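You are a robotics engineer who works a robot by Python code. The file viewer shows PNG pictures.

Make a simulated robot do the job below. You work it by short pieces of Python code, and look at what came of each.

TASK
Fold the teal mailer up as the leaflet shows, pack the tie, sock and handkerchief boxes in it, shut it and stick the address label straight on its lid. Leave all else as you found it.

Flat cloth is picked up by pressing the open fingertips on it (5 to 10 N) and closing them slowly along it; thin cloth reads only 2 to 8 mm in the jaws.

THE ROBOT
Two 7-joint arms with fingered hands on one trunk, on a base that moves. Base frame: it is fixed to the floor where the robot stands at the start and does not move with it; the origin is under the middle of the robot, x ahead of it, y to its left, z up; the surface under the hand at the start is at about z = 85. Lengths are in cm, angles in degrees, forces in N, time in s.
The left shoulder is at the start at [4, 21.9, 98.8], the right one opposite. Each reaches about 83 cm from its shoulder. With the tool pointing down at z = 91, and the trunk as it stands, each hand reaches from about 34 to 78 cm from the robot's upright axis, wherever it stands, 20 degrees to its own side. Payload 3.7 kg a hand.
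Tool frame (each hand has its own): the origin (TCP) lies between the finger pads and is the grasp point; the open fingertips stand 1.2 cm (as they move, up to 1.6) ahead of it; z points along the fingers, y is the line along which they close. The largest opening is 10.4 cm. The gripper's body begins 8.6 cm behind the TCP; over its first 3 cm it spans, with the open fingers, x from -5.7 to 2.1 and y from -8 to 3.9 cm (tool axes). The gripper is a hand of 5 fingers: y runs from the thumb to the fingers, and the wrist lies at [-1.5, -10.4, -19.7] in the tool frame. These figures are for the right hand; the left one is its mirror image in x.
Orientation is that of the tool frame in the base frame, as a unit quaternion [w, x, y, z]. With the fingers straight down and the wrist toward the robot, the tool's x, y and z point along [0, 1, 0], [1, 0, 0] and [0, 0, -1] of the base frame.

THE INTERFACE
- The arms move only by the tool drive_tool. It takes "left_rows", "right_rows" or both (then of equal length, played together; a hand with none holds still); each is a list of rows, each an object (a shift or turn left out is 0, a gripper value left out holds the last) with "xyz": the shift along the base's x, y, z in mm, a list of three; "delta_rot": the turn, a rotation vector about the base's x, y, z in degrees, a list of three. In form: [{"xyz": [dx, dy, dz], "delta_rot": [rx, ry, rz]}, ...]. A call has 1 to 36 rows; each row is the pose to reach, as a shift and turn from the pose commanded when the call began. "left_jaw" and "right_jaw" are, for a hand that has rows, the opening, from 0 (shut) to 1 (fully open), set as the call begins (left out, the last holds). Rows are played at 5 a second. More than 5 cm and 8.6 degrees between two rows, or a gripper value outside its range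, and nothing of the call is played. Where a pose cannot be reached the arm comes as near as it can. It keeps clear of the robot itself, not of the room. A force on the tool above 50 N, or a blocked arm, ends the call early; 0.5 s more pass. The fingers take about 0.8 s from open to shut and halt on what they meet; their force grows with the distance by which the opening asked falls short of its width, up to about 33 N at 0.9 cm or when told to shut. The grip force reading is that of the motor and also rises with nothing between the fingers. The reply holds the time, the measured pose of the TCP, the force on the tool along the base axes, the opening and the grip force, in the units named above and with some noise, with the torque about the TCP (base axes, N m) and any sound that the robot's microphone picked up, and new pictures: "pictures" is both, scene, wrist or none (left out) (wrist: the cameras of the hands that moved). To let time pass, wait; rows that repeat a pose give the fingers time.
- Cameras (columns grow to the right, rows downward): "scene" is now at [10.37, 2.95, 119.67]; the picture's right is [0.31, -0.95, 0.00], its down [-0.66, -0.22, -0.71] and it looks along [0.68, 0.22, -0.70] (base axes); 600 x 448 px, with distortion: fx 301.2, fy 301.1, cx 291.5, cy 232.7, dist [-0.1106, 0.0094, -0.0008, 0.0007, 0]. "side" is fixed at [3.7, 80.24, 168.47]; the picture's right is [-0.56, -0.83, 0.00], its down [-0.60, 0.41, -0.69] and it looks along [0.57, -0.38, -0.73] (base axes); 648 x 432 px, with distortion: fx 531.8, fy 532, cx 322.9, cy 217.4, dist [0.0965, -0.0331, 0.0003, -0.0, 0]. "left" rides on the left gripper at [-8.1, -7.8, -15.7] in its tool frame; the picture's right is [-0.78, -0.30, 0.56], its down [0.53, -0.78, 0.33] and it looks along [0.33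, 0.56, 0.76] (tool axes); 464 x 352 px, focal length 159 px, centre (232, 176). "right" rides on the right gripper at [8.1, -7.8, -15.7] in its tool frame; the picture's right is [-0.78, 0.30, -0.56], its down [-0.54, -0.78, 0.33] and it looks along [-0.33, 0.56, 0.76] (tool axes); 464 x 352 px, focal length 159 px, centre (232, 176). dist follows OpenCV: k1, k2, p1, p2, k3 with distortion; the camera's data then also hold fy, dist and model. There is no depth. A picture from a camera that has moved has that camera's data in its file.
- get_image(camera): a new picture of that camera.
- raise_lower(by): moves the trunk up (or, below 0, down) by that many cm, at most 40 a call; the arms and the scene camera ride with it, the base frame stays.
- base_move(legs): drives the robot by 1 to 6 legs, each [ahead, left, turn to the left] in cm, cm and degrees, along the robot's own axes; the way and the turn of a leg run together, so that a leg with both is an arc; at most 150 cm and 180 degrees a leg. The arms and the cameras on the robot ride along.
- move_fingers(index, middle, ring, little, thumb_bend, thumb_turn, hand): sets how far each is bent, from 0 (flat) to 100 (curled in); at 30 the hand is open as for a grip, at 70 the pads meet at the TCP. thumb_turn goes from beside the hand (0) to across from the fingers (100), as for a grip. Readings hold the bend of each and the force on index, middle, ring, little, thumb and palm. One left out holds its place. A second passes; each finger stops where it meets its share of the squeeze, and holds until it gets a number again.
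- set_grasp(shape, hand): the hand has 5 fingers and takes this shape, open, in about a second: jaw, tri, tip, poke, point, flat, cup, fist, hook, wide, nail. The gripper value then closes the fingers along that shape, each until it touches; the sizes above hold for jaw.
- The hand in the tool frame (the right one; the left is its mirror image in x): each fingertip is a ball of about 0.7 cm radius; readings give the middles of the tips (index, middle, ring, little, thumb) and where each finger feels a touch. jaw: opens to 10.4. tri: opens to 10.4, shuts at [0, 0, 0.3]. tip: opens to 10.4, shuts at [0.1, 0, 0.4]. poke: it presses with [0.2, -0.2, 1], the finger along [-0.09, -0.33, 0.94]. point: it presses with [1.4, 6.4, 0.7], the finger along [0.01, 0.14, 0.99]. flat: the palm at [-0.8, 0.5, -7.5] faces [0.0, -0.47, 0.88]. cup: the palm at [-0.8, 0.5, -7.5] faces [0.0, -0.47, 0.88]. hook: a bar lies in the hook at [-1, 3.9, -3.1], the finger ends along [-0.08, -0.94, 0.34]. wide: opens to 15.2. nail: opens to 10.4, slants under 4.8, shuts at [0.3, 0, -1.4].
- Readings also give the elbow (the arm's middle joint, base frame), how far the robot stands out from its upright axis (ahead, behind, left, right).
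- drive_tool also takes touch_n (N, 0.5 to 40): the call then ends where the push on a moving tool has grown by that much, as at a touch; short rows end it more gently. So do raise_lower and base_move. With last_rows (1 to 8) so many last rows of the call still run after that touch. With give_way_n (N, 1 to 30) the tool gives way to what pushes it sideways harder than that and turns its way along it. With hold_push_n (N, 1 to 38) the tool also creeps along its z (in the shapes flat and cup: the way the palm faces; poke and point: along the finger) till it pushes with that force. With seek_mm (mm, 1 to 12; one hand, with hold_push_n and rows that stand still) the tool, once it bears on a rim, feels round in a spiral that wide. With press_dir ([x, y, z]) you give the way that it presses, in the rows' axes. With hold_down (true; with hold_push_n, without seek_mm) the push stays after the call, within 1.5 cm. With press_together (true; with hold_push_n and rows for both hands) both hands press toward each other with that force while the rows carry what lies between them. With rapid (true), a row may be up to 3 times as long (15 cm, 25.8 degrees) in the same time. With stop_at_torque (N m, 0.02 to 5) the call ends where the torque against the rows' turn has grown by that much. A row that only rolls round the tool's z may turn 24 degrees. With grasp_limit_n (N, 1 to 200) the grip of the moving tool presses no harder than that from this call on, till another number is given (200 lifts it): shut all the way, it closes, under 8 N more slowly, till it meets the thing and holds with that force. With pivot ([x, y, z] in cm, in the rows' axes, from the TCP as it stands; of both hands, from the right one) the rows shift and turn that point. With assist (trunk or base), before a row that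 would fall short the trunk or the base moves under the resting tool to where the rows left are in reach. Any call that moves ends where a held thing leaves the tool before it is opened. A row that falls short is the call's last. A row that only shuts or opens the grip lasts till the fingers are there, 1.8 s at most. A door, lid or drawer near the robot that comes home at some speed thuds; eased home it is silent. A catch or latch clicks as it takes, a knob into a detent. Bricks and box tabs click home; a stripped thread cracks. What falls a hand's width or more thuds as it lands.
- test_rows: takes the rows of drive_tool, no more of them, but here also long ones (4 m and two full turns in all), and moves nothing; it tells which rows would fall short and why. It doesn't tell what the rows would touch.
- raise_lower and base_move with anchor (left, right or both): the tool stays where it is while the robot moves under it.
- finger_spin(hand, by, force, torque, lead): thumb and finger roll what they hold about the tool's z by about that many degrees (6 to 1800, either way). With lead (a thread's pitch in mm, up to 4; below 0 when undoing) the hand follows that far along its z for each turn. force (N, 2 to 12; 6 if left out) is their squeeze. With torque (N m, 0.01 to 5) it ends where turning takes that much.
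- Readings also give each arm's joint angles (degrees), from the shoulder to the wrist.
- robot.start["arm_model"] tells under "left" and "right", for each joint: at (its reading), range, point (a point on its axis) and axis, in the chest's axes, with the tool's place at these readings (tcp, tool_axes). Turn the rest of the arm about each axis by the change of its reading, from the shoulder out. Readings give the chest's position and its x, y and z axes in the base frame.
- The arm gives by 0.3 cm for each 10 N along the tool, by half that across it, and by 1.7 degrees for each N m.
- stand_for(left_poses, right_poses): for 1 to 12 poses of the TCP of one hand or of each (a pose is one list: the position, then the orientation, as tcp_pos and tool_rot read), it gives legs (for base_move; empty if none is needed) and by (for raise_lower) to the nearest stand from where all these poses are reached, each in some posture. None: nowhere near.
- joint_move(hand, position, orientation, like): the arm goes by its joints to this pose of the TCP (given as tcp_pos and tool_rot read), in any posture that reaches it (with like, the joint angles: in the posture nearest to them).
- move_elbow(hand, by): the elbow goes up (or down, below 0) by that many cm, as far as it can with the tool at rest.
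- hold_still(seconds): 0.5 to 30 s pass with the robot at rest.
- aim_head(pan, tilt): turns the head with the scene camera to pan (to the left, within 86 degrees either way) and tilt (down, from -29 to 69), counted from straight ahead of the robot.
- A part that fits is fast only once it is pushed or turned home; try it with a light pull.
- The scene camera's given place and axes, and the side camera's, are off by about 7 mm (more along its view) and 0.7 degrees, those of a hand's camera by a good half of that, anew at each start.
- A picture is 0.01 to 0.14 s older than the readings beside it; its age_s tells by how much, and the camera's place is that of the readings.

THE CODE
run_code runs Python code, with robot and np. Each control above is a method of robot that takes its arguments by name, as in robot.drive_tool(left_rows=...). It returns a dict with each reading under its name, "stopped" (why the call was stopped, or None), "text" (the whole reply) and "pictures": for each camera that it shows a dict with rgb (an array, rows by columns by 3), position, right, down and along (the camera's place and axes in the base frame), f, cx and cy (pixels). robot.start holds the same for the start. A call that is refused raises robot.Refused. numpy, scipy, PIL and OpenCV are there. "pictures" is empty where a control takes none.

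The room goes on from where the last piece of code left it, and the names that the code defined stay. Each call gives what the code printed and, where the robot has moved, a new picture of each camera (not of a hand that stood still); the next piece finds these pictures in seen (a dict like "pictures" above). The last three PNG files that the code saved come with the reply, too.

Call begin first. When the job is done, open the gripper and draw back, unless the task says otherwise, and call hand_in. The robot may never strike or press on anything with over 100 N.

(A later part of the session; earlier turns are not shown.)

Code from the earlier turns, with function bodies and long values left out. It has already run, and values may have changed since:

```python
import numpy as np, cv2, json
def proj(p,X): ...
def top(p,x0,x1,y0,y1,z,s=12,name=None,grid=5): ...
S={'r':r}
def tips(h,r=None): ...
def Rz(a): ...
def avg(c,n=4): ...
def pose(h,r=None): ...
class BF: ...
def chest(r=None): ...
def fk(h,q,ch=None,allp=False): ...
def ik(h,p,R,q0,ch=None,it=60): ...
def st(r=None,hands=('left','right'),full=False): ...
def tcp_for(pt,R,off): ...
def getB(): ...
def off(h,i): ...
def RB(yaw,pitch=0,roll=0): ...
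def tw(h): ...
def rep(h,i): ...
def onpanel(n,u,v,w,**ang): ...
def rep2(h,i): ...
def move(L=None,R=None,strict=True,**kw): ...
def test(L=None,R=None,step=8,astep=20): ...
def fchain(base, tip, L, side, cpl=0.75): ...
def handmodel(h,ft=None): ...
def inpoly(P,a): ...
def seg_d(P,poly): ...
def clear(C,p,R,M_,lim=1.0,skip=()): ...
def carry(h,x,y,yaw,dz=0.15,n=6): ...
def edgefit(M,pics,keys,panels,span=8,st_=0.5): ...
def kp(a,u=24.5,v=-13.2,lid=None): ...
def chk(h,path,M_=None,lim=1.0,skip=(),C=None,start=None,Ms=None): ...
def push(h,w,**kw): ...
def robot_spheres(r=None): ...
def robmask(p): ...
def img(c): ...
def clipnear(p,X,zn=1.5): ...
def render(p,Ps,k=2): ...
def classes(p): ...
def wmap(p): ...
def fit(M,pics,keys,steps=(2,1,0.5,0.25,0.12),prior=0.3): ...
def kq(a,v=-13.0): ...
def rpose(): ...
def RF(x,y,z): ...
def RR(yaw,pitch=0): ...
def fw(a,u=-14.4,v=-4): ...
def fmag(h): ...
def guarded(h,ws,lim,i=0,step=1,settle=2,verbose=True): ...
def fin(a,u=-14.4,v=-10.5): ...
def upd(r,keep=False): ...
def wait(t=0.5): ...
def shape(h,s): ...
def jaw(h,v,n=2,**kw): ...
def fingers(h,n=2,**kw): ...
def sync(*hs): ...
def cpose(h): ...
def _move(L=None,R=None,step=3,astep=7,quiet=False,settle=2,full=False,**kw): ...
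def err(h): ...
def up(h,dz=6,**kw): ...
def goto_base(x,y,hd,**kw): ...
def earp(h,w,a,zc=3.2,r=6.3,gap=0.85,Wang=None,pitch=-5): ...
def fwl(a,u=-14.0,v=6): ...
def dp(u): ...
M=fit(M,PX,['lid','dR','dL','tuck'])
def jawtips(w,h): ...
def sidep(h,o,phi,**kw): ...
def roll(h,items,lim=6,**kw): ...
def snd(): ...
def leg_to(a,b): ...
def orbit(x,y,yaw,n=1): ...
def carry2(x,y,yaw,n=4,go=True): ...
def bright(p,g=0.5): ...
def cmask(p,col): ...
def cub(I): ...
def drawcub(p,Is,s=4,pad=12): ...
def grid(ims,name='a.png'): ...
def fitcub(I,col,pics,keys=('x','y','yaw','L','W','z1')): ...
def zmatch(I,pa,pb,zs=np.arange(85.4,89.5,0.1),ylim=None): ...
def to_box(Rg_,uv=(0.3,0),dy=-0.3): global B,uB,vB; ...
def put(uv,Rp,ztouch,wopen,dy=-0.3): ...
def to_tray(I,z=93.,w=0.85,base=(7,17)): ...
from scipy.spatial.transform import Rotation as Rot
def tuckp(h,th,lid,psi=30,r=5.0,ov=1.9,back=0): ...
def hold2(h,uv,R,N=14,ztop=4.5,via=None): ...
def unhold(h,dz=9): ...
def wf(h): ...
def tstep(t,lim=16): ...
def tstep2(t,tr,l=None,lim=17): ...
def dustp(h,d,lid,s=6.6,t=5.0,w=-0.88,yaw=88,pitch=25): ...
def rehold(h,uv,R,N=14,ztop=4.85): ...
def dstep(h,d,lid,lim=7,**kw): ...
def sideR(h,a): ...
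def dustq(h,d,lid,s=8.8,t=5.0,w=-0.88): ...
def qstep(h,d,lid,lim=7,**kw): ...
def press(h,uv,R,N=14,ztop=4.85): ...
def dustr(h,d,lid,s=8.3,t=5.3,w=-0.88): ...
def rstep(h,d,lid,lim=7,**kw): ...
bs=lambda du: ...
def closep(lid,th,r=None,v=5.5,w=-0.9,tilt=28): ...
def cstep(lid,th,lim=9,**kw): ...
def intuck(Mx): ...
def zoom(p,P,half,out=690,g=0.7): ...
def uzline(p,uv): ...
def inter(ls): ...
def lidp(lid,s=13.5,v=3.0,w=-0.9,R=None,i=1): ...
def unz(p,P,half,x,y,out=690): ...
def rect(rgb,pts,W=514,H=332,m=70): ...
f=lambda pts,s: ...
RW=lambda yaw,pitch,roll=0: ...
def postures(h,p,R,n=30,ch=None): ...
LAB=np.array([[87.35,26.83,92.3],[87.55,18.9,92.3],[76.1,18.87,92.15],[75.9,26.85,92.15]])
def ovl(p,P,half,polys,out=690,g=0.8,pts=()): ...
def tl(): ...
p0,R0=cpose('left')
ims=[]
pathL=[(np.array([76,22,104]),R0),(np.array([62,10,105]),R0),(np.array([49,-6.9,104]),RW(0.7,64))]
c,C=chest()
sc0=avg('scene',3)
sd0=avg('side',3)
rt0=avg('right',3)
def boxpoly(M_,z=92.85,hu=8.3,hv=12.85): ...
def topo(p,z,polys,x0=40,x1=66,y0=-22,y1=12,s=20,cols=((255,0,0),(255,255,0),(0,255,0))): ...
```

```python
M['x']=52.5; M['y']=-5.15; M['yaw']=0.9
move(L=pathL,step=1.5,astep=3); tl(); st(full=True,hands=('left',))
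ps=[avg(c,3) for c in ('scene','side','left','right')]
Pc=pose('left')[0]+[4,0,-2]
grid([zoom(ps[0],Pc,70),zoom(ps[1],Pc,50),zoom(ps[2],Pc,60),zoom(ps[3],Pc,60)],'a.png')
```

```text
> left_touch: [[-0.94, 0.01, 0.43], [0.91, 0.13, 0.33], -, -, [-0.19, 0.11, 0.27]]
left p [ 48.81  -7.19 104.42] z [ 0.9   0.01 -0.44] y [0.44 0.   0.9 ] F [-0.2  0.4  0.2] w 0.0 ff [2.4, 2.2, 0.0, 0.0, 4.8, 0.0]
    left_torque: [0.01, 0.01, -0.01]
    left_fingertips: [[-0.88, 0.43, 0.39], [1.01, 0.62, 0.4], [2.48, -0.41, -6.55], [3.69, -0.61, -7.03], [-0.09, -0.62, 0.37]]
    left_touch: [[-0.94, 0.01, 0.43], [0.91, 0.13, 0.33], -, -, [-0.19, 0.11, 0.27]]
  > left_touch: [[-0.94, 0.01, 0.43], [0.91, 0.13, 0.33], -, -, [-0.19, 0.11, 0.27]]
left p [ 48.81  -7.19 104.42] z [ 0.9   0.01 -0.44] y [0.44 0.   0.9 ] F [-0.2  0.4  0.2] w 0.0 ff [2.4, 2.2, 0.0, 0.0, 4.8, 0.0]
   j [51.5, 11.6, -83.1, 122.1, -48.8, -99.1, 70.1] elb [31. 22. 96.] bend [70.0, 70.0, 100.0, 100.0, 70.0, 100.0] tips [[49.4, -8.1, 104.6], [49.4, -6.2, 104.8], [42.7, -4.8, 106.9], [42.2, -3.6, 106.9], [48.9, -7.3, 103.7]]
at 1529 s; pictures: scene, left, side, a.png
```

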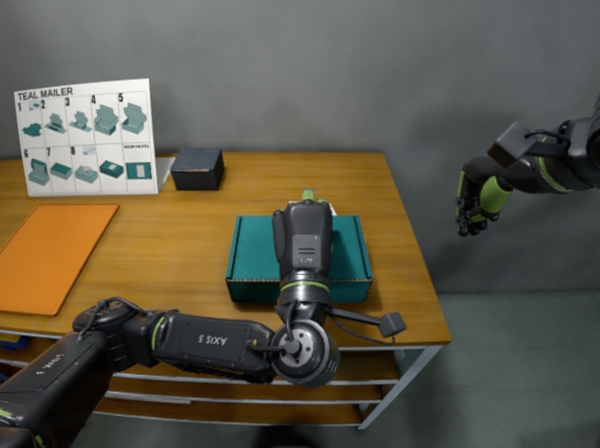

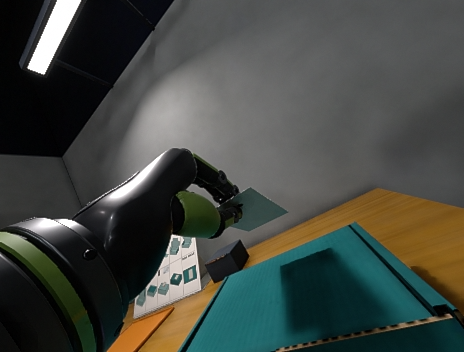

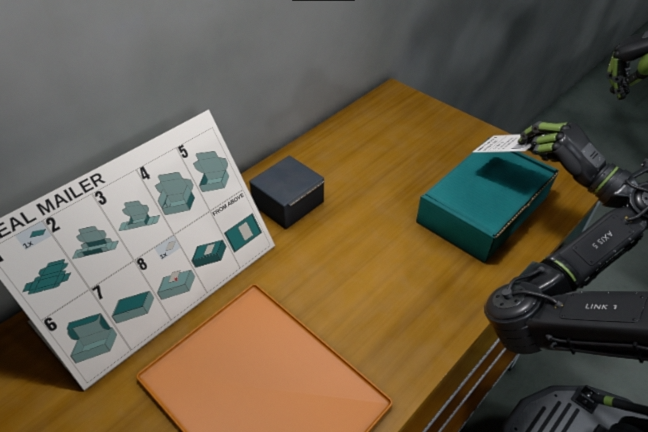

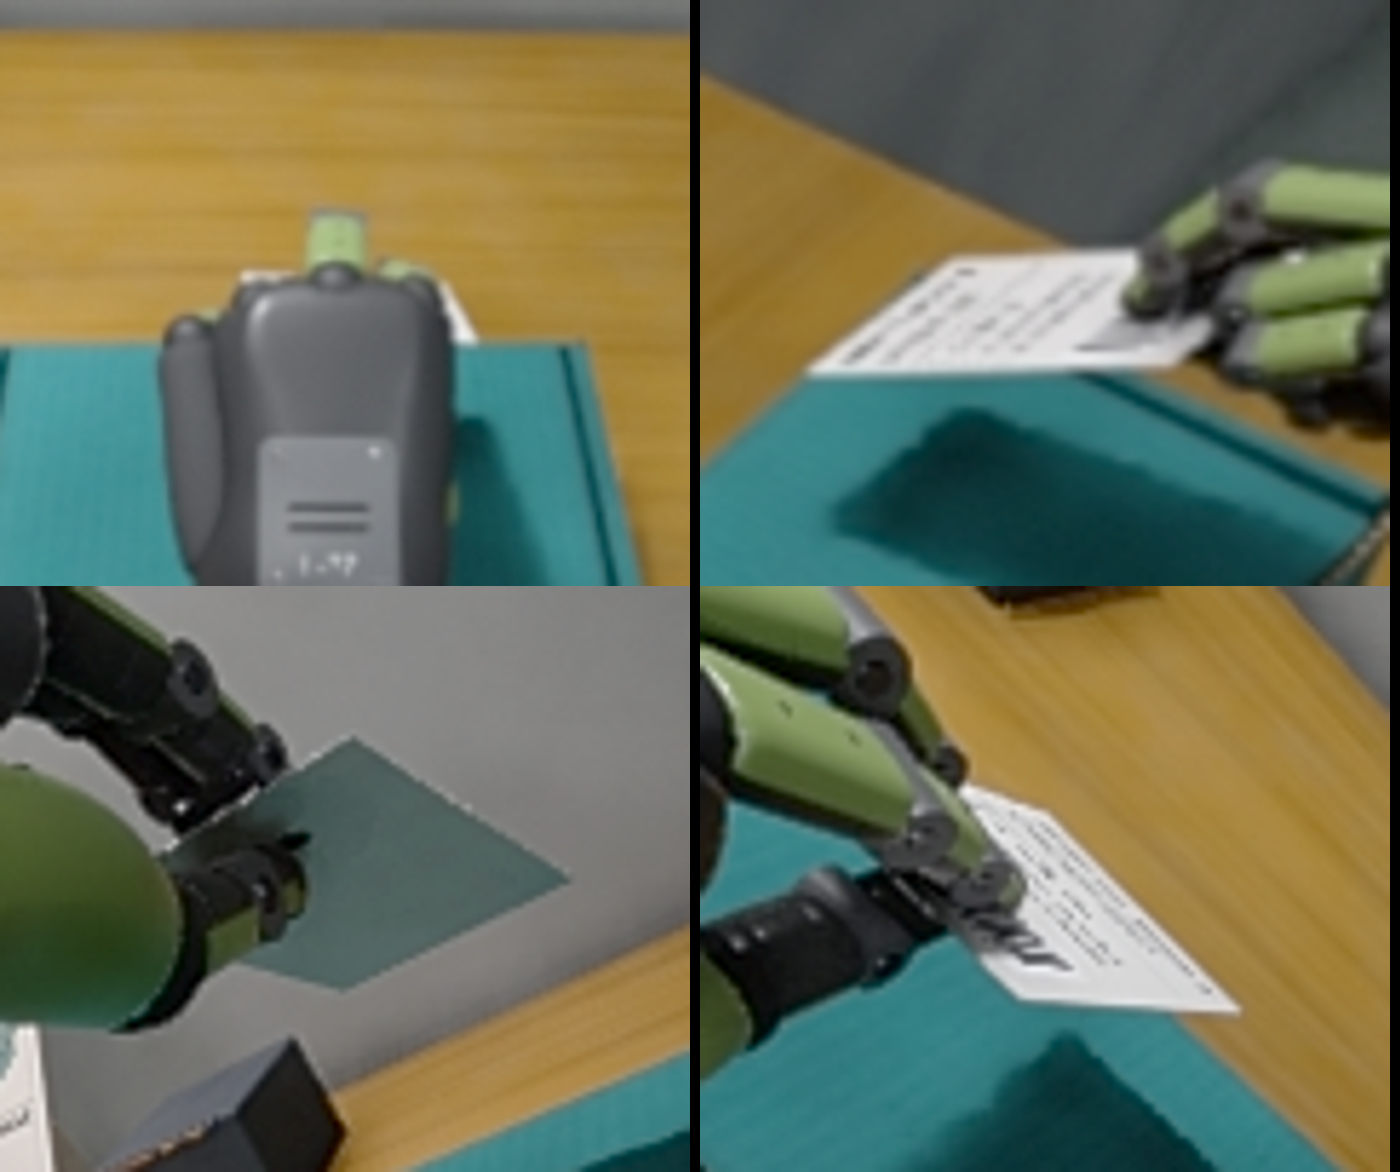

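```python
from scipy.optimize import least_squares
LL,LW=11.45,7.95
def lcorn(c,R_,LL=None,LW=None):
    LL=LL or globals()['LL']; LW=LW or globals()['LW']
    return {k:c+R_.apply([a*LL/2,b*LW/2,0]) for k,(a,b) in {'BL':(1,1),'BR':(1,-1),'FR':(-1,-1),'FL':(-1,1)}.items()}
def lfit(obs,c0,size=False):
    def res(x):
        C=lcorn(x[:3],Rot.from_euler('ZYX',x[3:6],degrees=True),*(x[6:8] if size else (None,None)))
        return np.concatenate([(proj(p,np.array([C[k]]))[0]-np.array(uv))*w for p,k,uv,w in obs])
    s=least_squares(res,np.r_[c0,0,25,0,([LL,LW] if size else [])]); print('centre',np.round(s.x[:3],2),'yaw,pitch,roll',np.round(s.x[3:6],1),s.x[6:],'res',np.round(s.fun,1))
    return s.x[:3],Rot.from_euler('ZYX',s.x[3:6],degrees=True)
hs=[70,50,60,60]
U=lambda i,x,y:unz(ps[i],Pc,hs[i],x-700*(i%2),y-586*(i//2))
obs=[(ps[0],'BL',U(0,241,271),1),(ps[1],'BL',U(1,806,375),1),(ps[1],'BR',U(1,951,255),1),(ps[1],'FL',U(1,1175,365),1),
     (ps[2],'FR',U(2,353,736),1),(ps[2],'BR',U(2,572,880),1),(ps[2],'BL',U(2,344,991),1),
     (ps[3],'BL',U(3,1036,806),1),(ps[3],'BR',U(3,1241,1012),1),(ps[3],'FR',U(3,1020,998),1)]
c,R_=lfit(obs,Pc,True); c,R_=lfit(obs,Pc)
print('left only'); c1,R1=lfit(obs[4:7],c)
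print('hand cams'); c2,R2=lfit(obs[4:],c)
ph,Rh=pose('left'); print(Rh.as_euler('ZYX',degrees=True))
LH=(Rh.inv().apply(c-ph),Rh.inv()*R_); print(LH[0],np.round(LH[1].as_matrix(),3))
```

```text
centre [ 52.46  -7.02 102.33] yaw,pitch,roll [-0.5 30.5  1.2] [11.57  7.73] res [-0.8  0.4 -0.1 -0.4  0.3  0.5 -0.   0.1 -0.1 -0.1 -0.2 -0.1 -0.7  0.1  1.   0.6  0.1 -0.2  0.1  0.2]
centre [ 52.44  -6.99 102.35] yaw,pitch,roll [-1.1 30.7  1. ] [] res [-1.3  0.4 -0.2 -0.2  1.2  0.3 -1.   0.4  0.1 -0.3  0.3 -0.6 -1.3  0.2  0.4  0.   0.3  0.4  0.3  0.3]
left only
centre [ 53.54  -6.68 102.23] yaw,pitch,roll [-1.8 32.3  0.8] [] res [-0. -0.  0.  0.  0.  0.]
hand cams
centre [ 52.49  -6.95 102.3 ] yaw,pitch,roll [-1.3 30.8  0.9] [] res [-0.1  0.2  0.3 -0.3 -1.2  0.5  0.5  0.1  0.2  0.4  0.1 -0.1]
[ 90.6   -0.1  115.87]
[ 0.16 -0.28  4.18] [[-0.03  1.   -0.03]
 [-0.08  0.03  1.  ]
 [ 1.    0.03  0.08]]
at 1529 s; pictures: none, as the robot has not moved
```

```python
LL,LW=11.55,7.75
c,R_=lfit(obs,Pc); LH=(Rh.inv().apply(c-ph),Rh.inv()*R_)
goto_base(0.0,-15,0.1,anchor='left'); sync('left'); sync('right'); tl(); st(full=True)
```

```text
centre [ 52.45  -7.02 102.33] yaw,pitch,roll [-0.6 30.6  1.2] [] res [-0.8  0.4 -0.1 -0.3  0.5  0.5 -0.2  0.1 -0.  -0.1 -0.2 -0.2 -0.8  0.1  0.9  0.5  0.1 -0.1  0.1  0.2]
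base [  0.3 -15.    0.1] None chest z 115.33
    left_torque: [0.0, -0.03, 0.01]
    left_fingertips: [[-0.81, 0.52, 0.45], [0.88, 0.5, 0.36], [2.48, -0.41, -6.55], [3.69, -0.61, -7.03], [0.01, -0.65, 0.38]]
    left_touch: [[-0.78, 0.06, 0.38], [0.9, 0.12, 0.32], -, -, [0.05, -0.02, 0.31]]
  > left_touch: [[-0.78, 0.06, 0.38], [0.9, 0.12, 0.32], -, -, [0.05, -0.02, 0.31]]
left p [ 48.86  -7.12 104.16] z [ 0.9   0.01 -0.44] y [0.44 0.   0.9 ] F [-0.1  0.1 -0.3] w 0.0 ff [2.6, 2.4, 0.0, 0.0, 4.9, 0.1]
   j [51.0, 33.9, -78.9, 132.9, -43.2, -90.2, 77.3] elb [26. 23. 98.] bend [70.0, 70.0, 100.0, 100.0, 70.0, 100.0] tips [[49.5, -7.9, 104.4], [49.4, -6.2, 104.5], [42.8, -4.7, 106.7], [42.2, -3.5, 106.7], [48.9, -7.1, 103.4]]
right p [ 39.82 -38.69 107.93] z [-0.05 -0.   -1.  ] y [ 0.99  0.14 -0.05] F [ 0.2 -0.2  0.2] w 0.0 ff [0.1, 0.0, 0.0, 0.1, 0.1, 0.0]
   j [93.9, 68.0, -64.5, 129.5, 82.6, -90.9, 51.9] elb [ 18. -65. 117.] bend [73.0, 74.0, 71.0, 71.0, 77.0, 100.0] tips [[39.4, -38.1, 107.9], [39.4, -39.9, 108.1], [40.6, -41.4, 107.8], [41.1, -42.6, 109.1], [41.2, -38.5, 108.3]]
at 1534 s; pictures: scene, right, side
```

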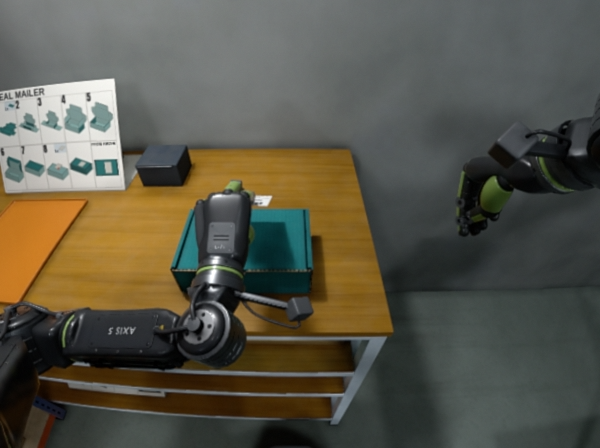

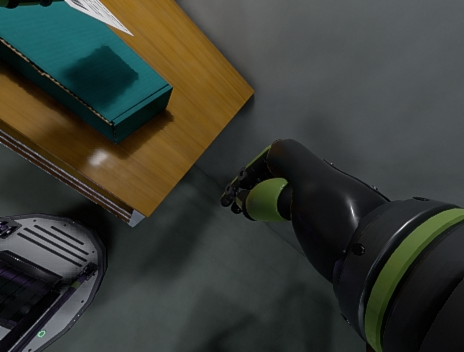

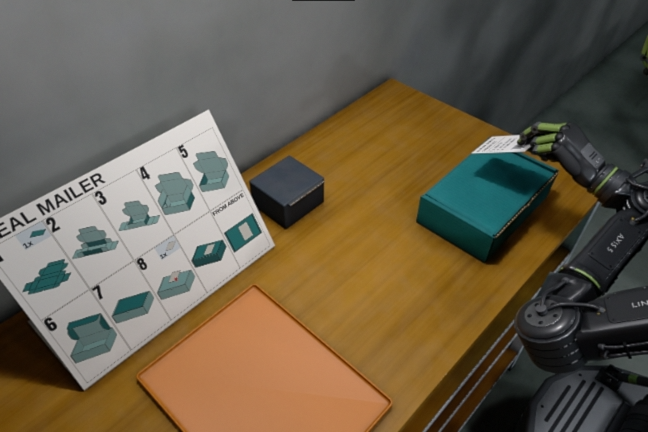

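```python
C=handmodel('left')
for th in (20,26,32):
    R_=RW(0.9,90-th); P=R_.apply(C[:,:3])+np.array([48.5,-7,95.5]); m=P[:,0]+C[:,3]>44.2
    print(th,'lowest over box',np.round((P[m,2]-C[m,3]).min(),2),'lowest over table',np.round((P[P[:,0]+C[:,3]>36.4,2]-C[P[:,0]+C[:,3]>36.4,3]).min(),2))
shape('right','poke'); print(S['r']['right_fingertips'])
for yaw,pit in ((60,0),(70,0),(70,10),(90,10)):
    Rr=RB(yaw,pit); pr=tcp_for(np.array([57.3,-7,93.8]),Rr,off('right',0))
    print(yaw,pit,test(R=[(np.array([50,-28,106]),RB(40,0)),(pr+[0,-8,8],Rr),(pr,Rr)]))
```

```text
20 lowest over box 93.07 lowest over table 91.65
26 lowest over box 93.62 lowest over table 93.18
32 lowest over box 93.86 lowest over table 93.86
[[0.17, 0.4, 0.46], [-0.91, -0.32, -4.65], [-2.5, -0.7, -5.22], [-3.92, -0.88, -5.7], [1.06, -0.04, -3.98]]
60 0 True
70 0 True
70 10 True
90 10 True
at 1536 s; pictures: scene, side
```

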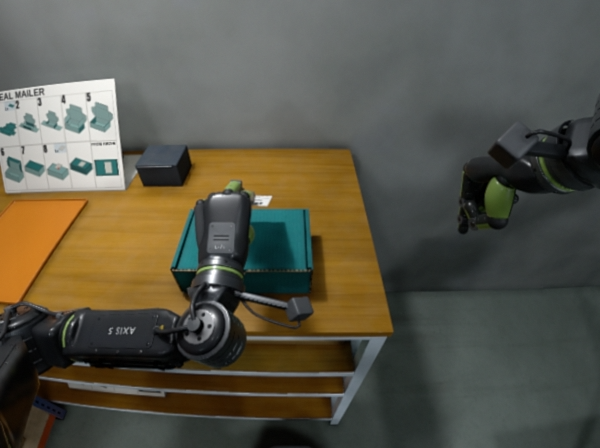

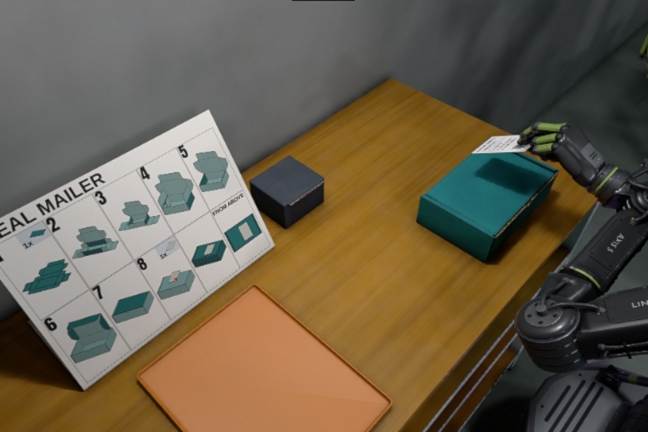

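```python
def labnow():
    ph,Rh=pose('left'); return ph+Rh.apply(LH[0]),Rh*LH[1]
def lpoly(c,R_): 
    C=lcorn(c,R_); return np.array([C[k] for k in ('BL','BR','FR','FL')])
def target():
    R_=Rz(M['yaw']); return np.array([M['x'],M['y'],92.87])+R_.apply([0.0,-1.8,0]),R_
def handfor(dz,pitch):
    ct,Rt_=target(); e=ct+Rt_.apply([LL/2,0,0])+[0,0,dz]; Rl=Rt_*Rot.from_euler('Y',pitch,degrees=True)
    c=e-Rl.apply([LL/2,0,0]); Rh=Rl*LH[1].inv(); return c-Rh.apply(LH[0]),Rh
w=handfor(1.2,29); print(w[0],w[1].as_euler('ZYX',degrees=True)); print(test(L=[w,handfor(-2.5,29)]))
move(L=[w],step=1.0,touch_n=3); st(full=True,hands=('left',)); tl()
Rr=RB(80,8); pr=tcp_for(np.array([57.3,-7,93.8]),Rr,off('right',0))
move(R=[(np.array([50,-28,106]),RB(40,0)),(pr+[1,-9,4],Rr)]); st(full=True,hands=('right',))
ps=[avg(c,3) for c in ('scene','side','left','right')]
Pc=labnow()[0]; hs=[70,50,70,70]
grid([ovl(p,Pc,h,[lpoly(*labnow()),boxpoly(M)]) for p,h in zip(ps,hs)],'a.png')
```

```text
[49.56 -7.2  98.86] [ 92.65   0.96 114.33]
True
  > left_touch: [[-0.8, 0.02, 0.37], [0.87, 0.06, 0.31], -, -, [-0.03, -0.05, 0.29]]
left p [49.58 -7.04 99.01] z [ 0.91  0.04 -0.41] y [0.41 0.03 0.91] F [-0.4 -0.1 -0.5] w 0.0 ff [2.6, 2.3, 0.1, 0.0, 4.9, 0.0]
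  > left_touch: [[-0.8, 0.02, 0.37], [0.87, 0.06, 0.31], -, -, [-0.03, -0.05, 0.29]]
left p [49.58 -7.04 99.01] z [ 0.91  0.04 -0.41] y [0.41 0.03 0.91] F [-0.4 -0.1 -0.5] w 0.0 ff [2.6, 2.3, 0.1, 0.0, 4.9, 0.0]
   j [45.8, 32.8, -83.1, 124.8, -53.1, -88.9, 85.3] elb [25. 23. 96.] bend [70.0, 70.0, 100.0, 100.0, 70.0, 100.0] tips [[50.2, -7.8, 99.3], [50.1, -6.1, 99.3], [43.3, -4.8, 101.3], [42.8, -3.6, 101.3], [49.7, -7.0, 98.3]]
    left_torque: [-0.01, -0.03, 0.0]
    left_fingertips: [[-0.81, 0.52, 0.45], [0.88, 0.5, 0.36], [2.48, -0.41, -6.55], [3.69, -0.61, -7.03], [0.01, -0.65, 0.38]]
    left_touch: [[-0.8, 0.02, 0.37], [0.87, 0.06, 0.31], -, -, [-0.03, -0.05, 0.29]]
  > left_touch: [[-0.87, -0.05, 0.41], [0.91, 0.07, 0.37], -, -, [0.03, 0.03, 0.32]]
right p [ 58.47 -16.13  98.37] z [ 0.02  0.14 -0.99] y [0.15 0.98 0.14] F [ 0.1  0.2 -0.1] w 0.0 ff [0.0, 0.0, 0.1, 0.0, 0.1, 0.0]
  > left_touch: [[-0.87, -0.05, 0.41], [0.91, 0.07, 0.37], -, -, [0.03, 0.03, 0.32]]
right p [ 58.47 -16.13  98.37] z [ 0.02  0.14 -0.99] y [0.15 0.98 0.14] F [ 0.1  0.2 -0.1] w 0.0 ff [0.0, 0.0, 0.1, 0.0, 0.1, 0.0]
   j [78.7, 20.2, -64.5, 64.2, 100.6, -70.1, -43.5] elb [ 34. -46. 110.] bend [71.0, 93.0, 95.0, 96.0, 100.0, 100.0] tips [[58.3, -16.0, 98.0], [59.2, -17.3, 103.0], [60.7, -18.0, 103.7], [61.9, -18.5, 104.3], [57.8, -16.9, 102.4]]
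at 1542 s; pictures: scene, right, left, side, a.png
```

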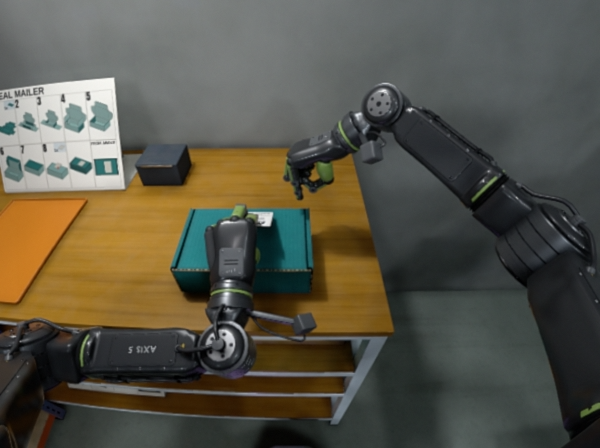

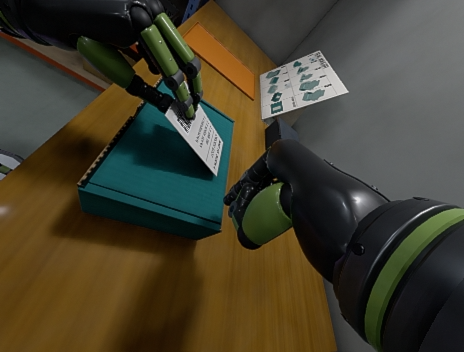

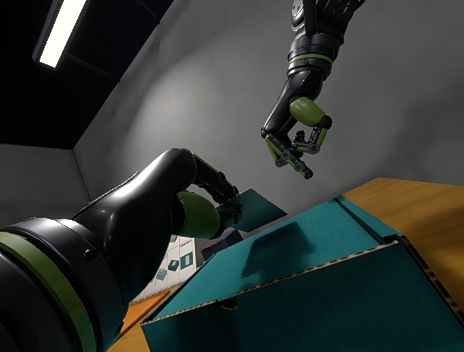

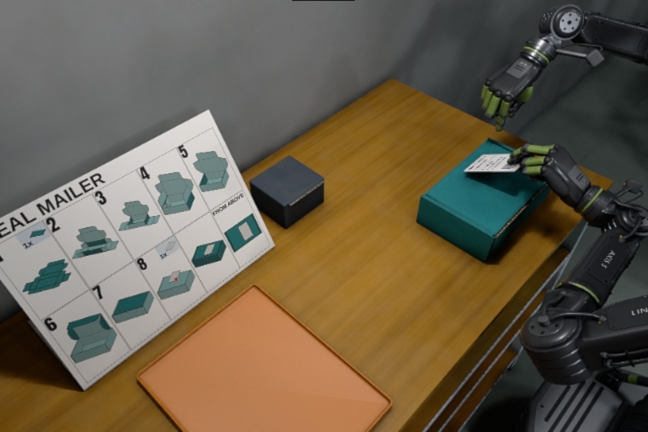

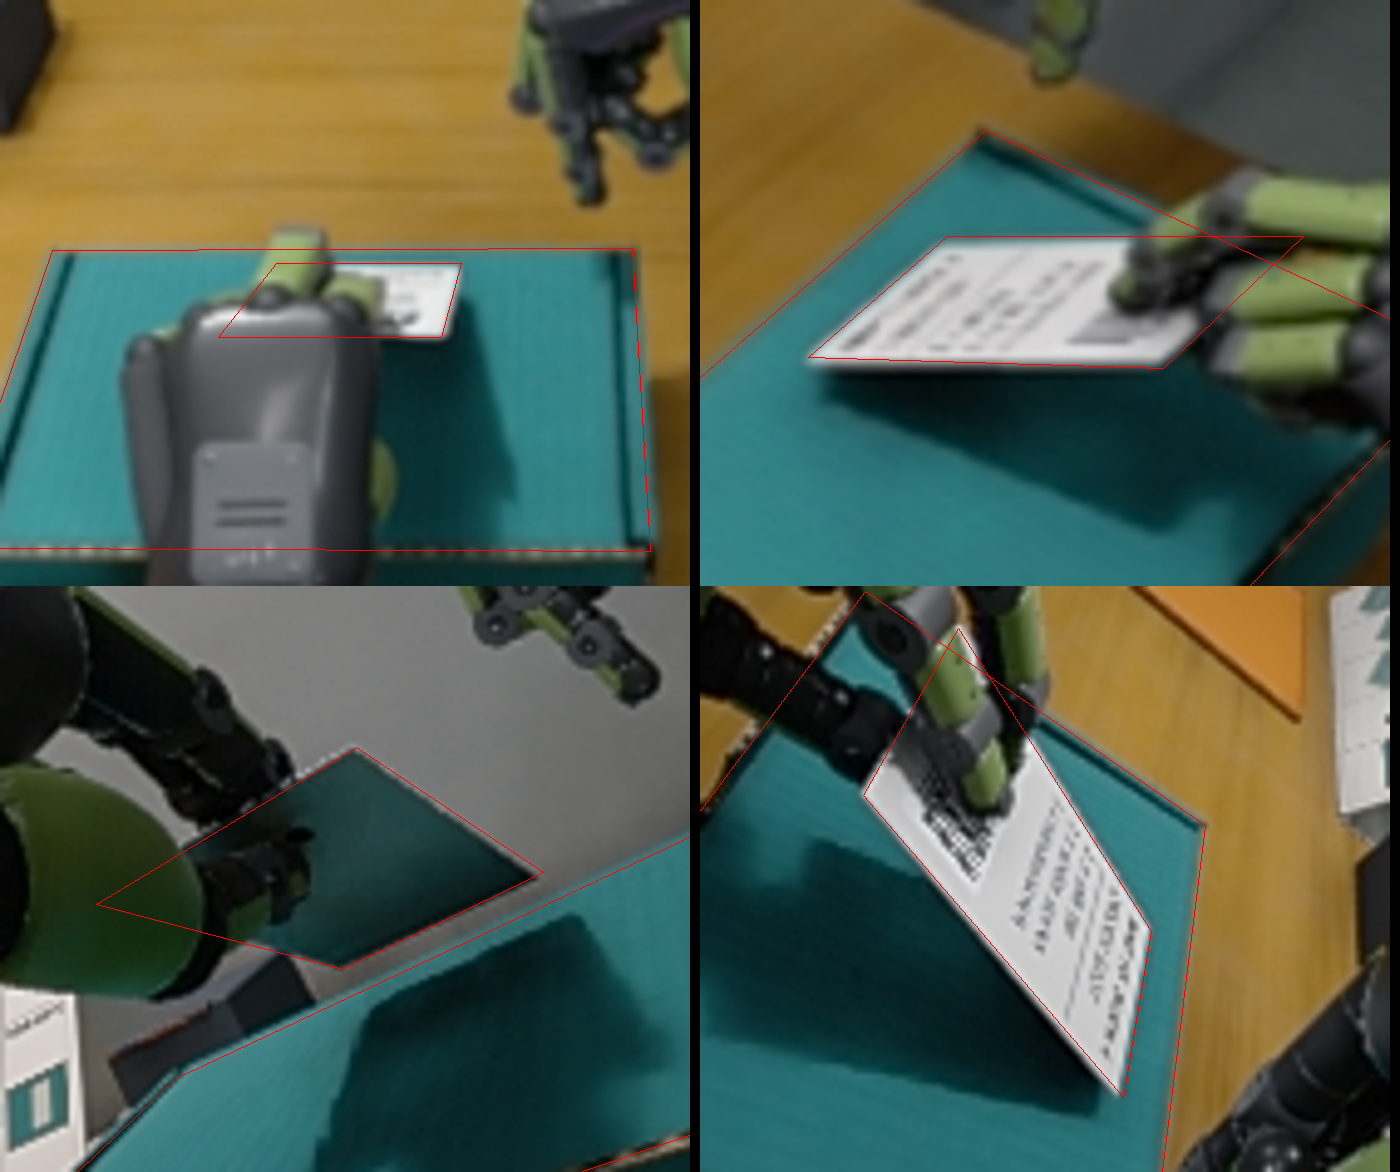

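```python
obs=[(ps[0],'BR',U(0,463,266),1),(ps[0],'FR',U(0,450,337),1),(ps[1],'BL',U(1,805,365),1),(ps[1],'BR',U(1,948,242),1),(ps[1],'FL',U(1,1168,364),1),
     (ps[2],'FR',U(2,356,743),1),(ps[2],'BR',U(2,545,874),1),(ps[2],'BL',U(2,342,968),1),
     (ps[3],'BL',U(3,1154,934),1),(ps[3],'BR',U(3,1120,1098),1),(ps[3],'FR',U(3,861,793),1)]
c,R_=lfit(obs,Pc,True); c,R_=lfit(obs,Pc); print('pred',np.round(labnow()[0],2),np.round(labnow()[1].as_euler('ZYX',degrees=True),1))
print(np.round(lpoly(c,R_),2)); print(np.round(lpoly(*target()),2))
zf=lpoly(c,R_)[:2,2].mean()
grid([topo(ps[3],92.85,[boxpoly(M),lpoly(*target())]),topo(ps[3],zf,[lpoly(*target())]),topo(ps[0],92.85,[boxpoly(M),lpoly(*target())]),topo(ps[1],zf,[lpoly(*target())])],'a.png')
```

```text
centre [53.09 -6.81 97.16] yaw,pitch,roll [ 1.2 29.8  1. ] [11.71  7.82] res [-0.3 -0.1 -1.2 -0.   0.3 -1.  -0.3 -0.5 -0.1 -0.1  0.2 -0.3  0.4  0.3 -0.   0.5 -0.6 -0.6  0.2  0.4 -0.2  0.2]
centre [53.08 -6.83 97.17] yaw,pitch,roll [ 1.  29.7  0.8] [] res [-0.3  0.  -1.4 -0.1  0.8 -1.1  0.2 -0.5 -0.3 -0.1  0.3  0.   0.1  0.   0.1  0.3 -0.8 -0.7 -0.1  0.1  0.2  0.5]
pred [53.12 -6.78 97.14] [ 0.8 29.1  0.1]
[[ 58.05  -2.87  94.35]
 [ 58.13 -10.62  94.25]
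 [ 48.11 -10.8   99.98]
 [ 48.02  -3.05 100.08]]
[[ 58.24  -2.98  92.87]
 [ 58.36 -10.73  92.87]
 [ 46.81 -10.92  92.87]
 [ 46.69  -3.17  92.87]]
at 1542 s; pictures: a.png
```

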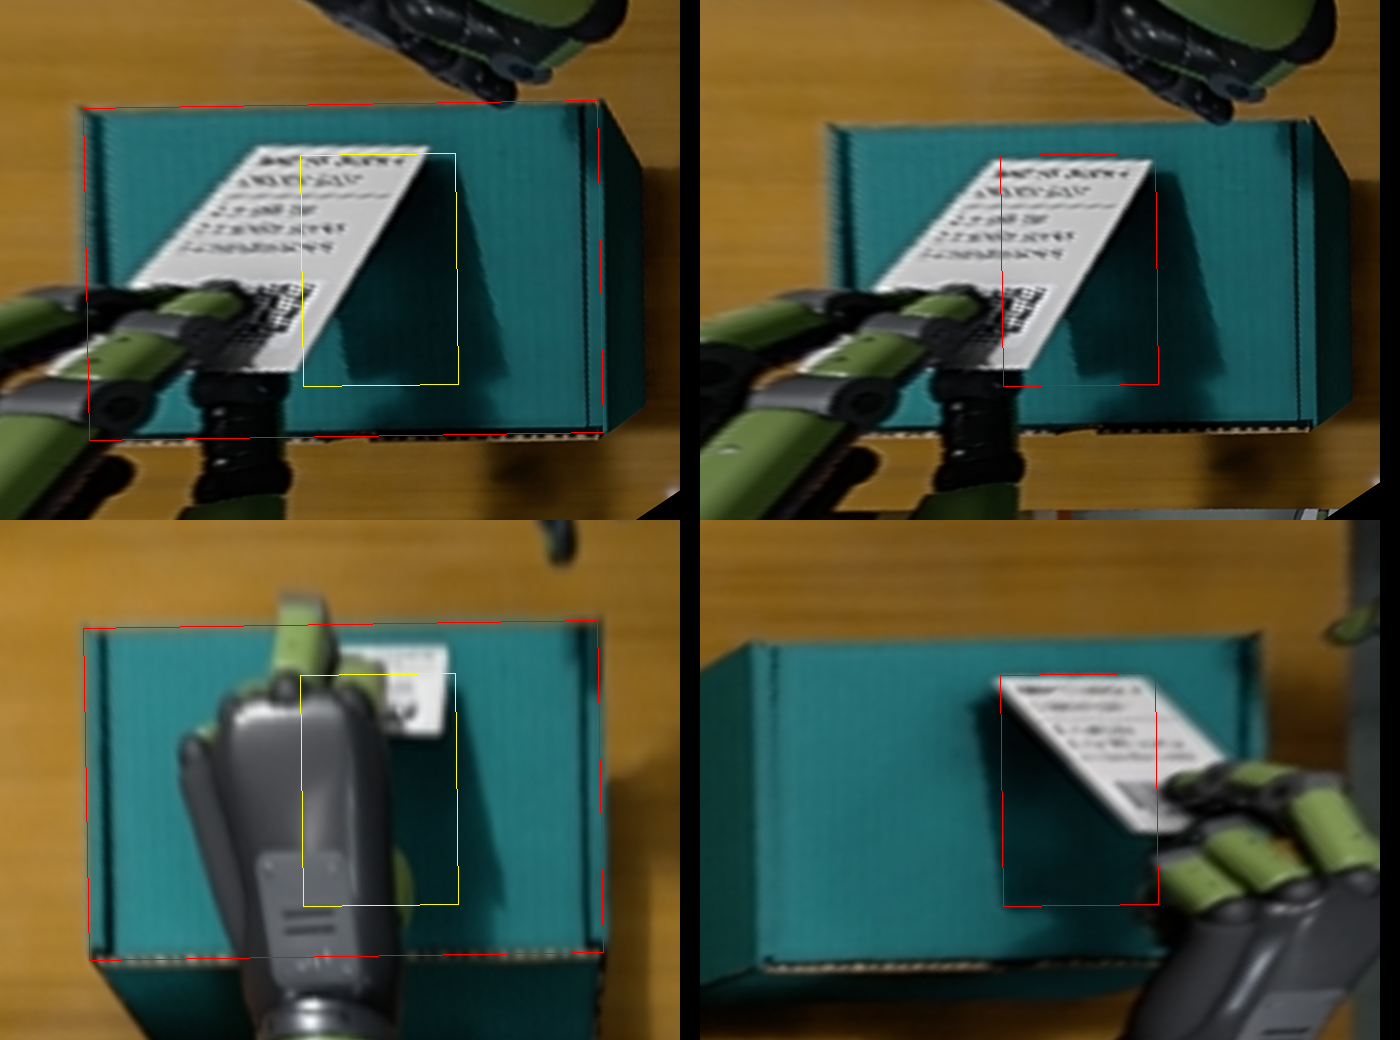

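```python
ph,Rh=pose('left'); pc_,Rc_=cpose('left')
e_now=lpoly(c,R_)[:2].mean(0); e_t=lpoly(*target())[:2].mean(0); e_t[2]=92.85
dR=Rz(0.4); Rn=dR*Rc_
p_touch=e_t+dR.apply(ph-e_now)
pin=ph+Rh.apply([0,0,0.35]); Lp=np.linalg.norm(pin-e_now); a0=np.degrees(np.arcsin((pin-e_now)[2]/Lp)); print(Lp,a0,p_touch,ph,pc_)
def arc(a): 
    d=lambda a:Rz(M['yaw']).apply([-Lp*np.cos(np.radians(a)),0,Lp*np.sin(np.radians(a))])
    return p_touch+d(a)-d(a0)
move(L=[(p_touch+[0,0,0.5],Rn)],step=0.4); tl()
move(L=[(p_touch,Rn),(arc(26),Rn),(arc(22),Rn),(arc(19),Rn)],step=0.25,touch_n=2.5); tl(); print(S['r']['stopped']); snd()
ps=[avg(c_,3) for c_ in ('scene','side','left','right')]
Pc=np.array([53,-7,95.]); 
grid([ovl(p,Pc,h,[lpoly(*target())]) for p,h in zip(ps,hs)],'a.png')
grid([topo(ps[3],92.85,[boxpoly(M),lpoly(*target())]),topo(ps[1],92.85,[boxpoly(M),lpoly(*target())])],'b.png')
```

```text
9.582547938710173 29.34052954161922 [49.64 -7.21 97.69] [49.42 -7.04 99.14] [49.56 -7.2  98.86]
  > left_touch: [[-0.79, 0.04, 0.36], [0.89, 0.1, 0.33], -, -, [0.0, -0.06, 0.3]]
left p [49.58 -7.03 98.29] z [ 0.91  0.04 -0.41] y [0.41 0.03 0.91] F [ 0.5 -0.2  0.1] w 0.0 ff [2.6, 1.9, 0.1, 0.1, 4.5, 0.0]
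    left_torque: [-0.04, 0.02, 0.0]
    left_fingertips: [[-0.81, 0.52, 0.45], [0.9, 0.59, 0.41], [2.48, -0.41, -6.55], [3.69, -0.61, -7.03], [-0.06, -0.59, 0.27]]
    left_touch: [[-0.79, 0.04, 0.36], [0.89, 0.1, 0.33], -, -, [0.0, -0.06, 0.3]]
  > left_touch: [[-0.8, -0.07, 0.54], [0.9, 0.11, 0.39], -, -, [-0.01, 0.02, 0.22]]
left p [49.08 -7.06 96.39] z [ 0.91  0.04 -0.41] y [0.41 0.03 0.91] F [ 0.3 -0.1  0.2] w 0.0 ff [3.1, 1.8, 0.0, 0.0, 4.8, 0.0]
    left_torque: [0.03, 0.03, -0.01]
    left_fingertips: [[-0.81, 0.52, 0.45], [0.9, 0.59, 0.41], [2.48, -0.41, -6.55], [3.69, -0.61, -7.03], [-0.06, -0.59, 0.27]]
    left_touch: [[-0.8, -0.07, 0.54], [0.9, 0.11, 0.39], -, -, [-0.01, 0.02, 0.22]]
None
at 1545 s; pictures: scene, left, side, a.png, b.png
```

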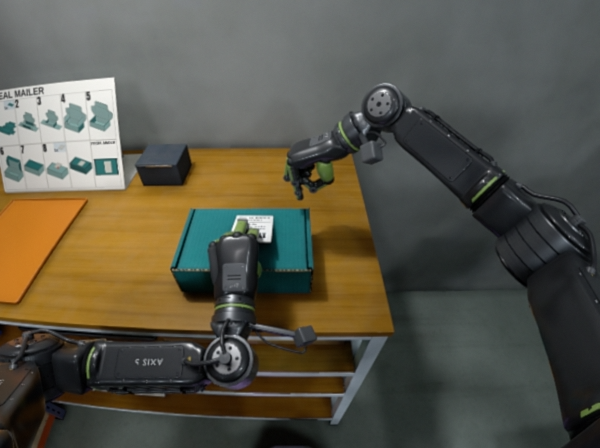

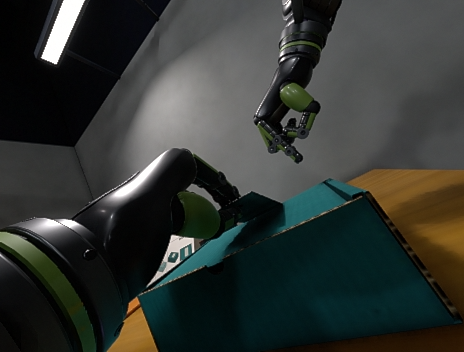

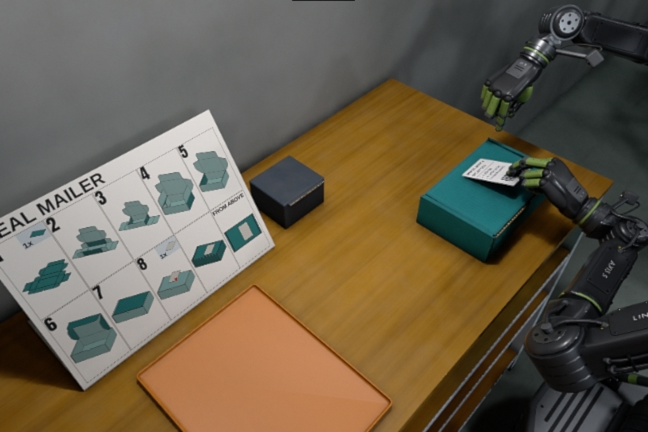

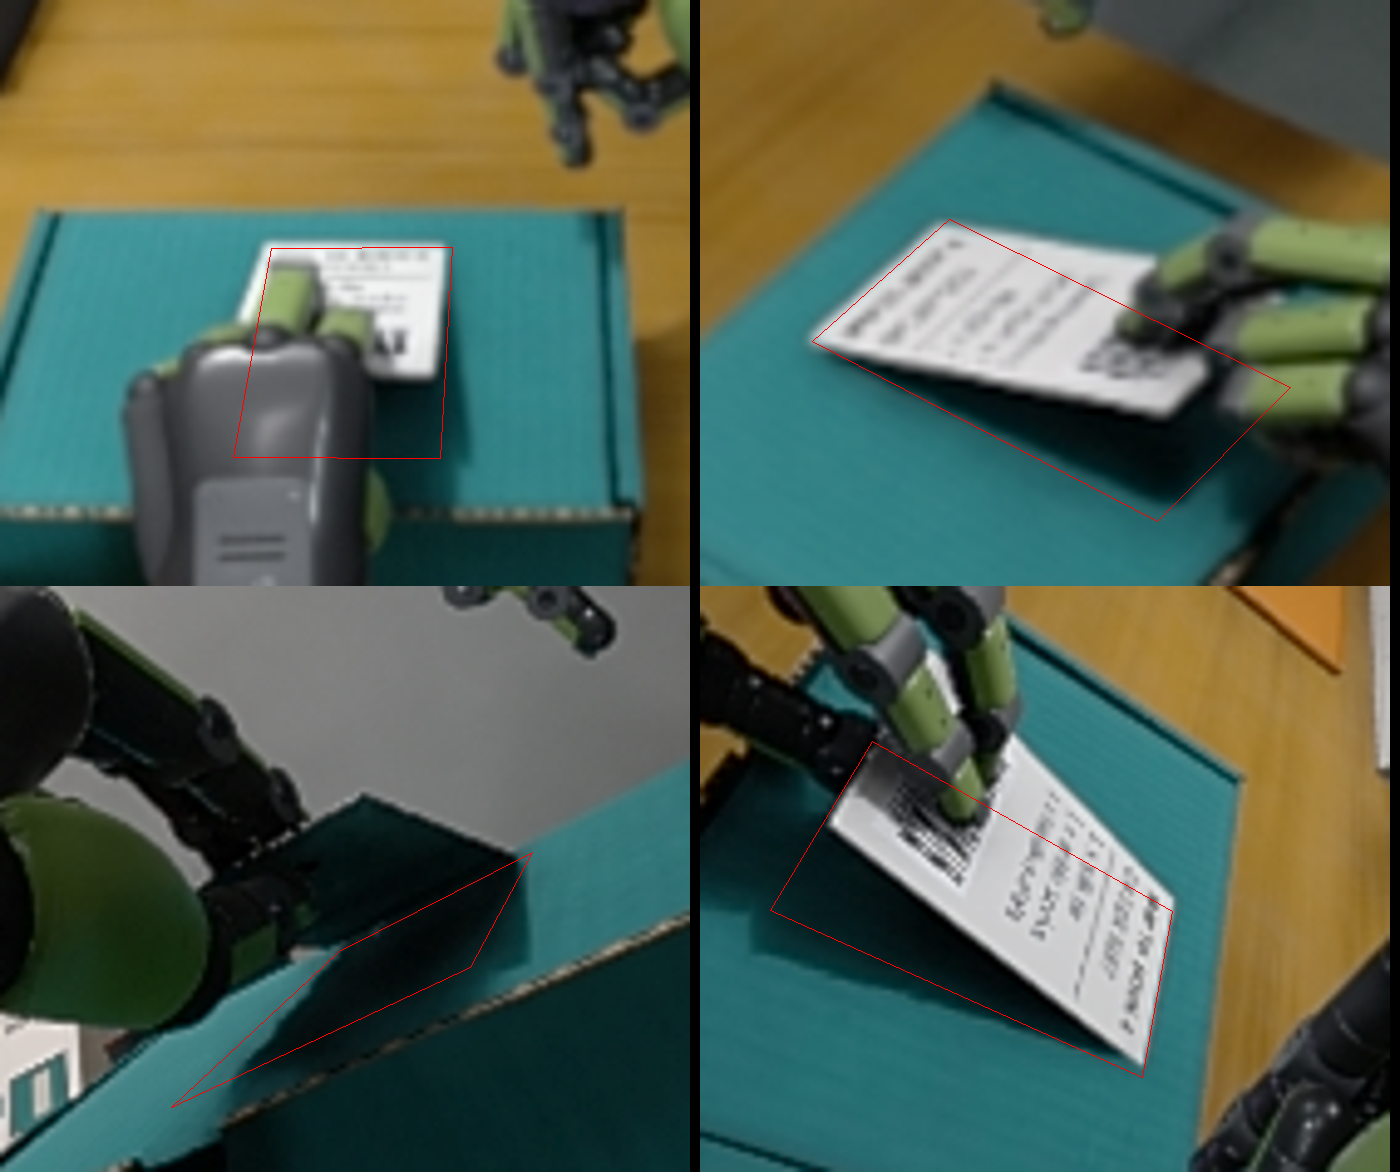

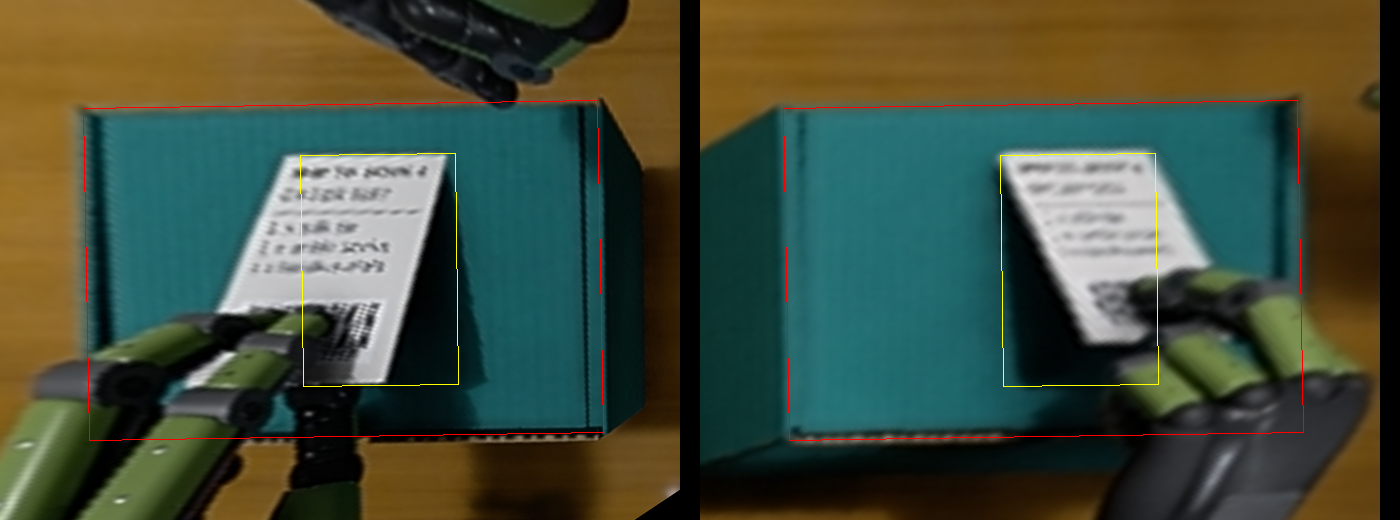

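```python
move(L=[(arc(14)+[0,-0.15,0],Rn)],step=0.25,touch_n=2.5); tl(); print(S['r']['stopped'])
pr=tcp_for(np.array([57.4,-6.7,95.3]),Rr,off('right',0))
move(R=[(pr+[0,-3,2.5],Rr),(pr,Rr)],step=1.0); print(np.round(tips('right')[0],2))
ps=[avg(c_,2) for c_ in ('scene','side','left','right')]
grid([ovl(p,Pc,h,[lpoly(*target())],pts=[tips('right')[0]]) for p,h in zip(ps,hs)],'a.png')
```

```text
> left_touch: [[-0.85, 0.09, 0.47], [0.9, 0.06, 0.47], -, -, [-0.07, -0.07, 0.04]]
left p [48.79 -7.16 95.55] z [ 0.91  0.04 -0.41] y [0.41 0.03 0.91] F [ 0.2 -0.6 -0. ] w 0.0 ff [3.4, 1.9, 0.0, 0.0, 4.9, 0.0]
    left_torque: [-0.05, -0.01, 0.04]
    left_fingertips: [[-0.81, 0.52, 0.45], [0.93, 0.6, 0.26], [2.48, -0.41, -6.55], [3.69, -0.61, -7.03], [-0.06, -0.59, 0.27]]
    left_touch: [[-0.85, 0.09, 0.47], [0.9, 0.06, 0.47], -, -, [-0.07, -0.07, 0.04]]
None
  > left_touch: [[-0.8, 0.0, 0.5], [0.91, 0.0, 0.35], -, -, [-0.03, -0.12, 0.23]]
right p [57.72 -6.63 95.68] z [ 0.02  0.14 -0.99] y [0.16 0.98 0.14] F [-0.1 -0.3 -0.1] w 0.0 ff [0.0, 0.1, 0.0, 0.0, 0.0, 0.0]
[57.57 -6.53 95.35]
at 1549 s; pictures: scene, right, left, side, a.png
```

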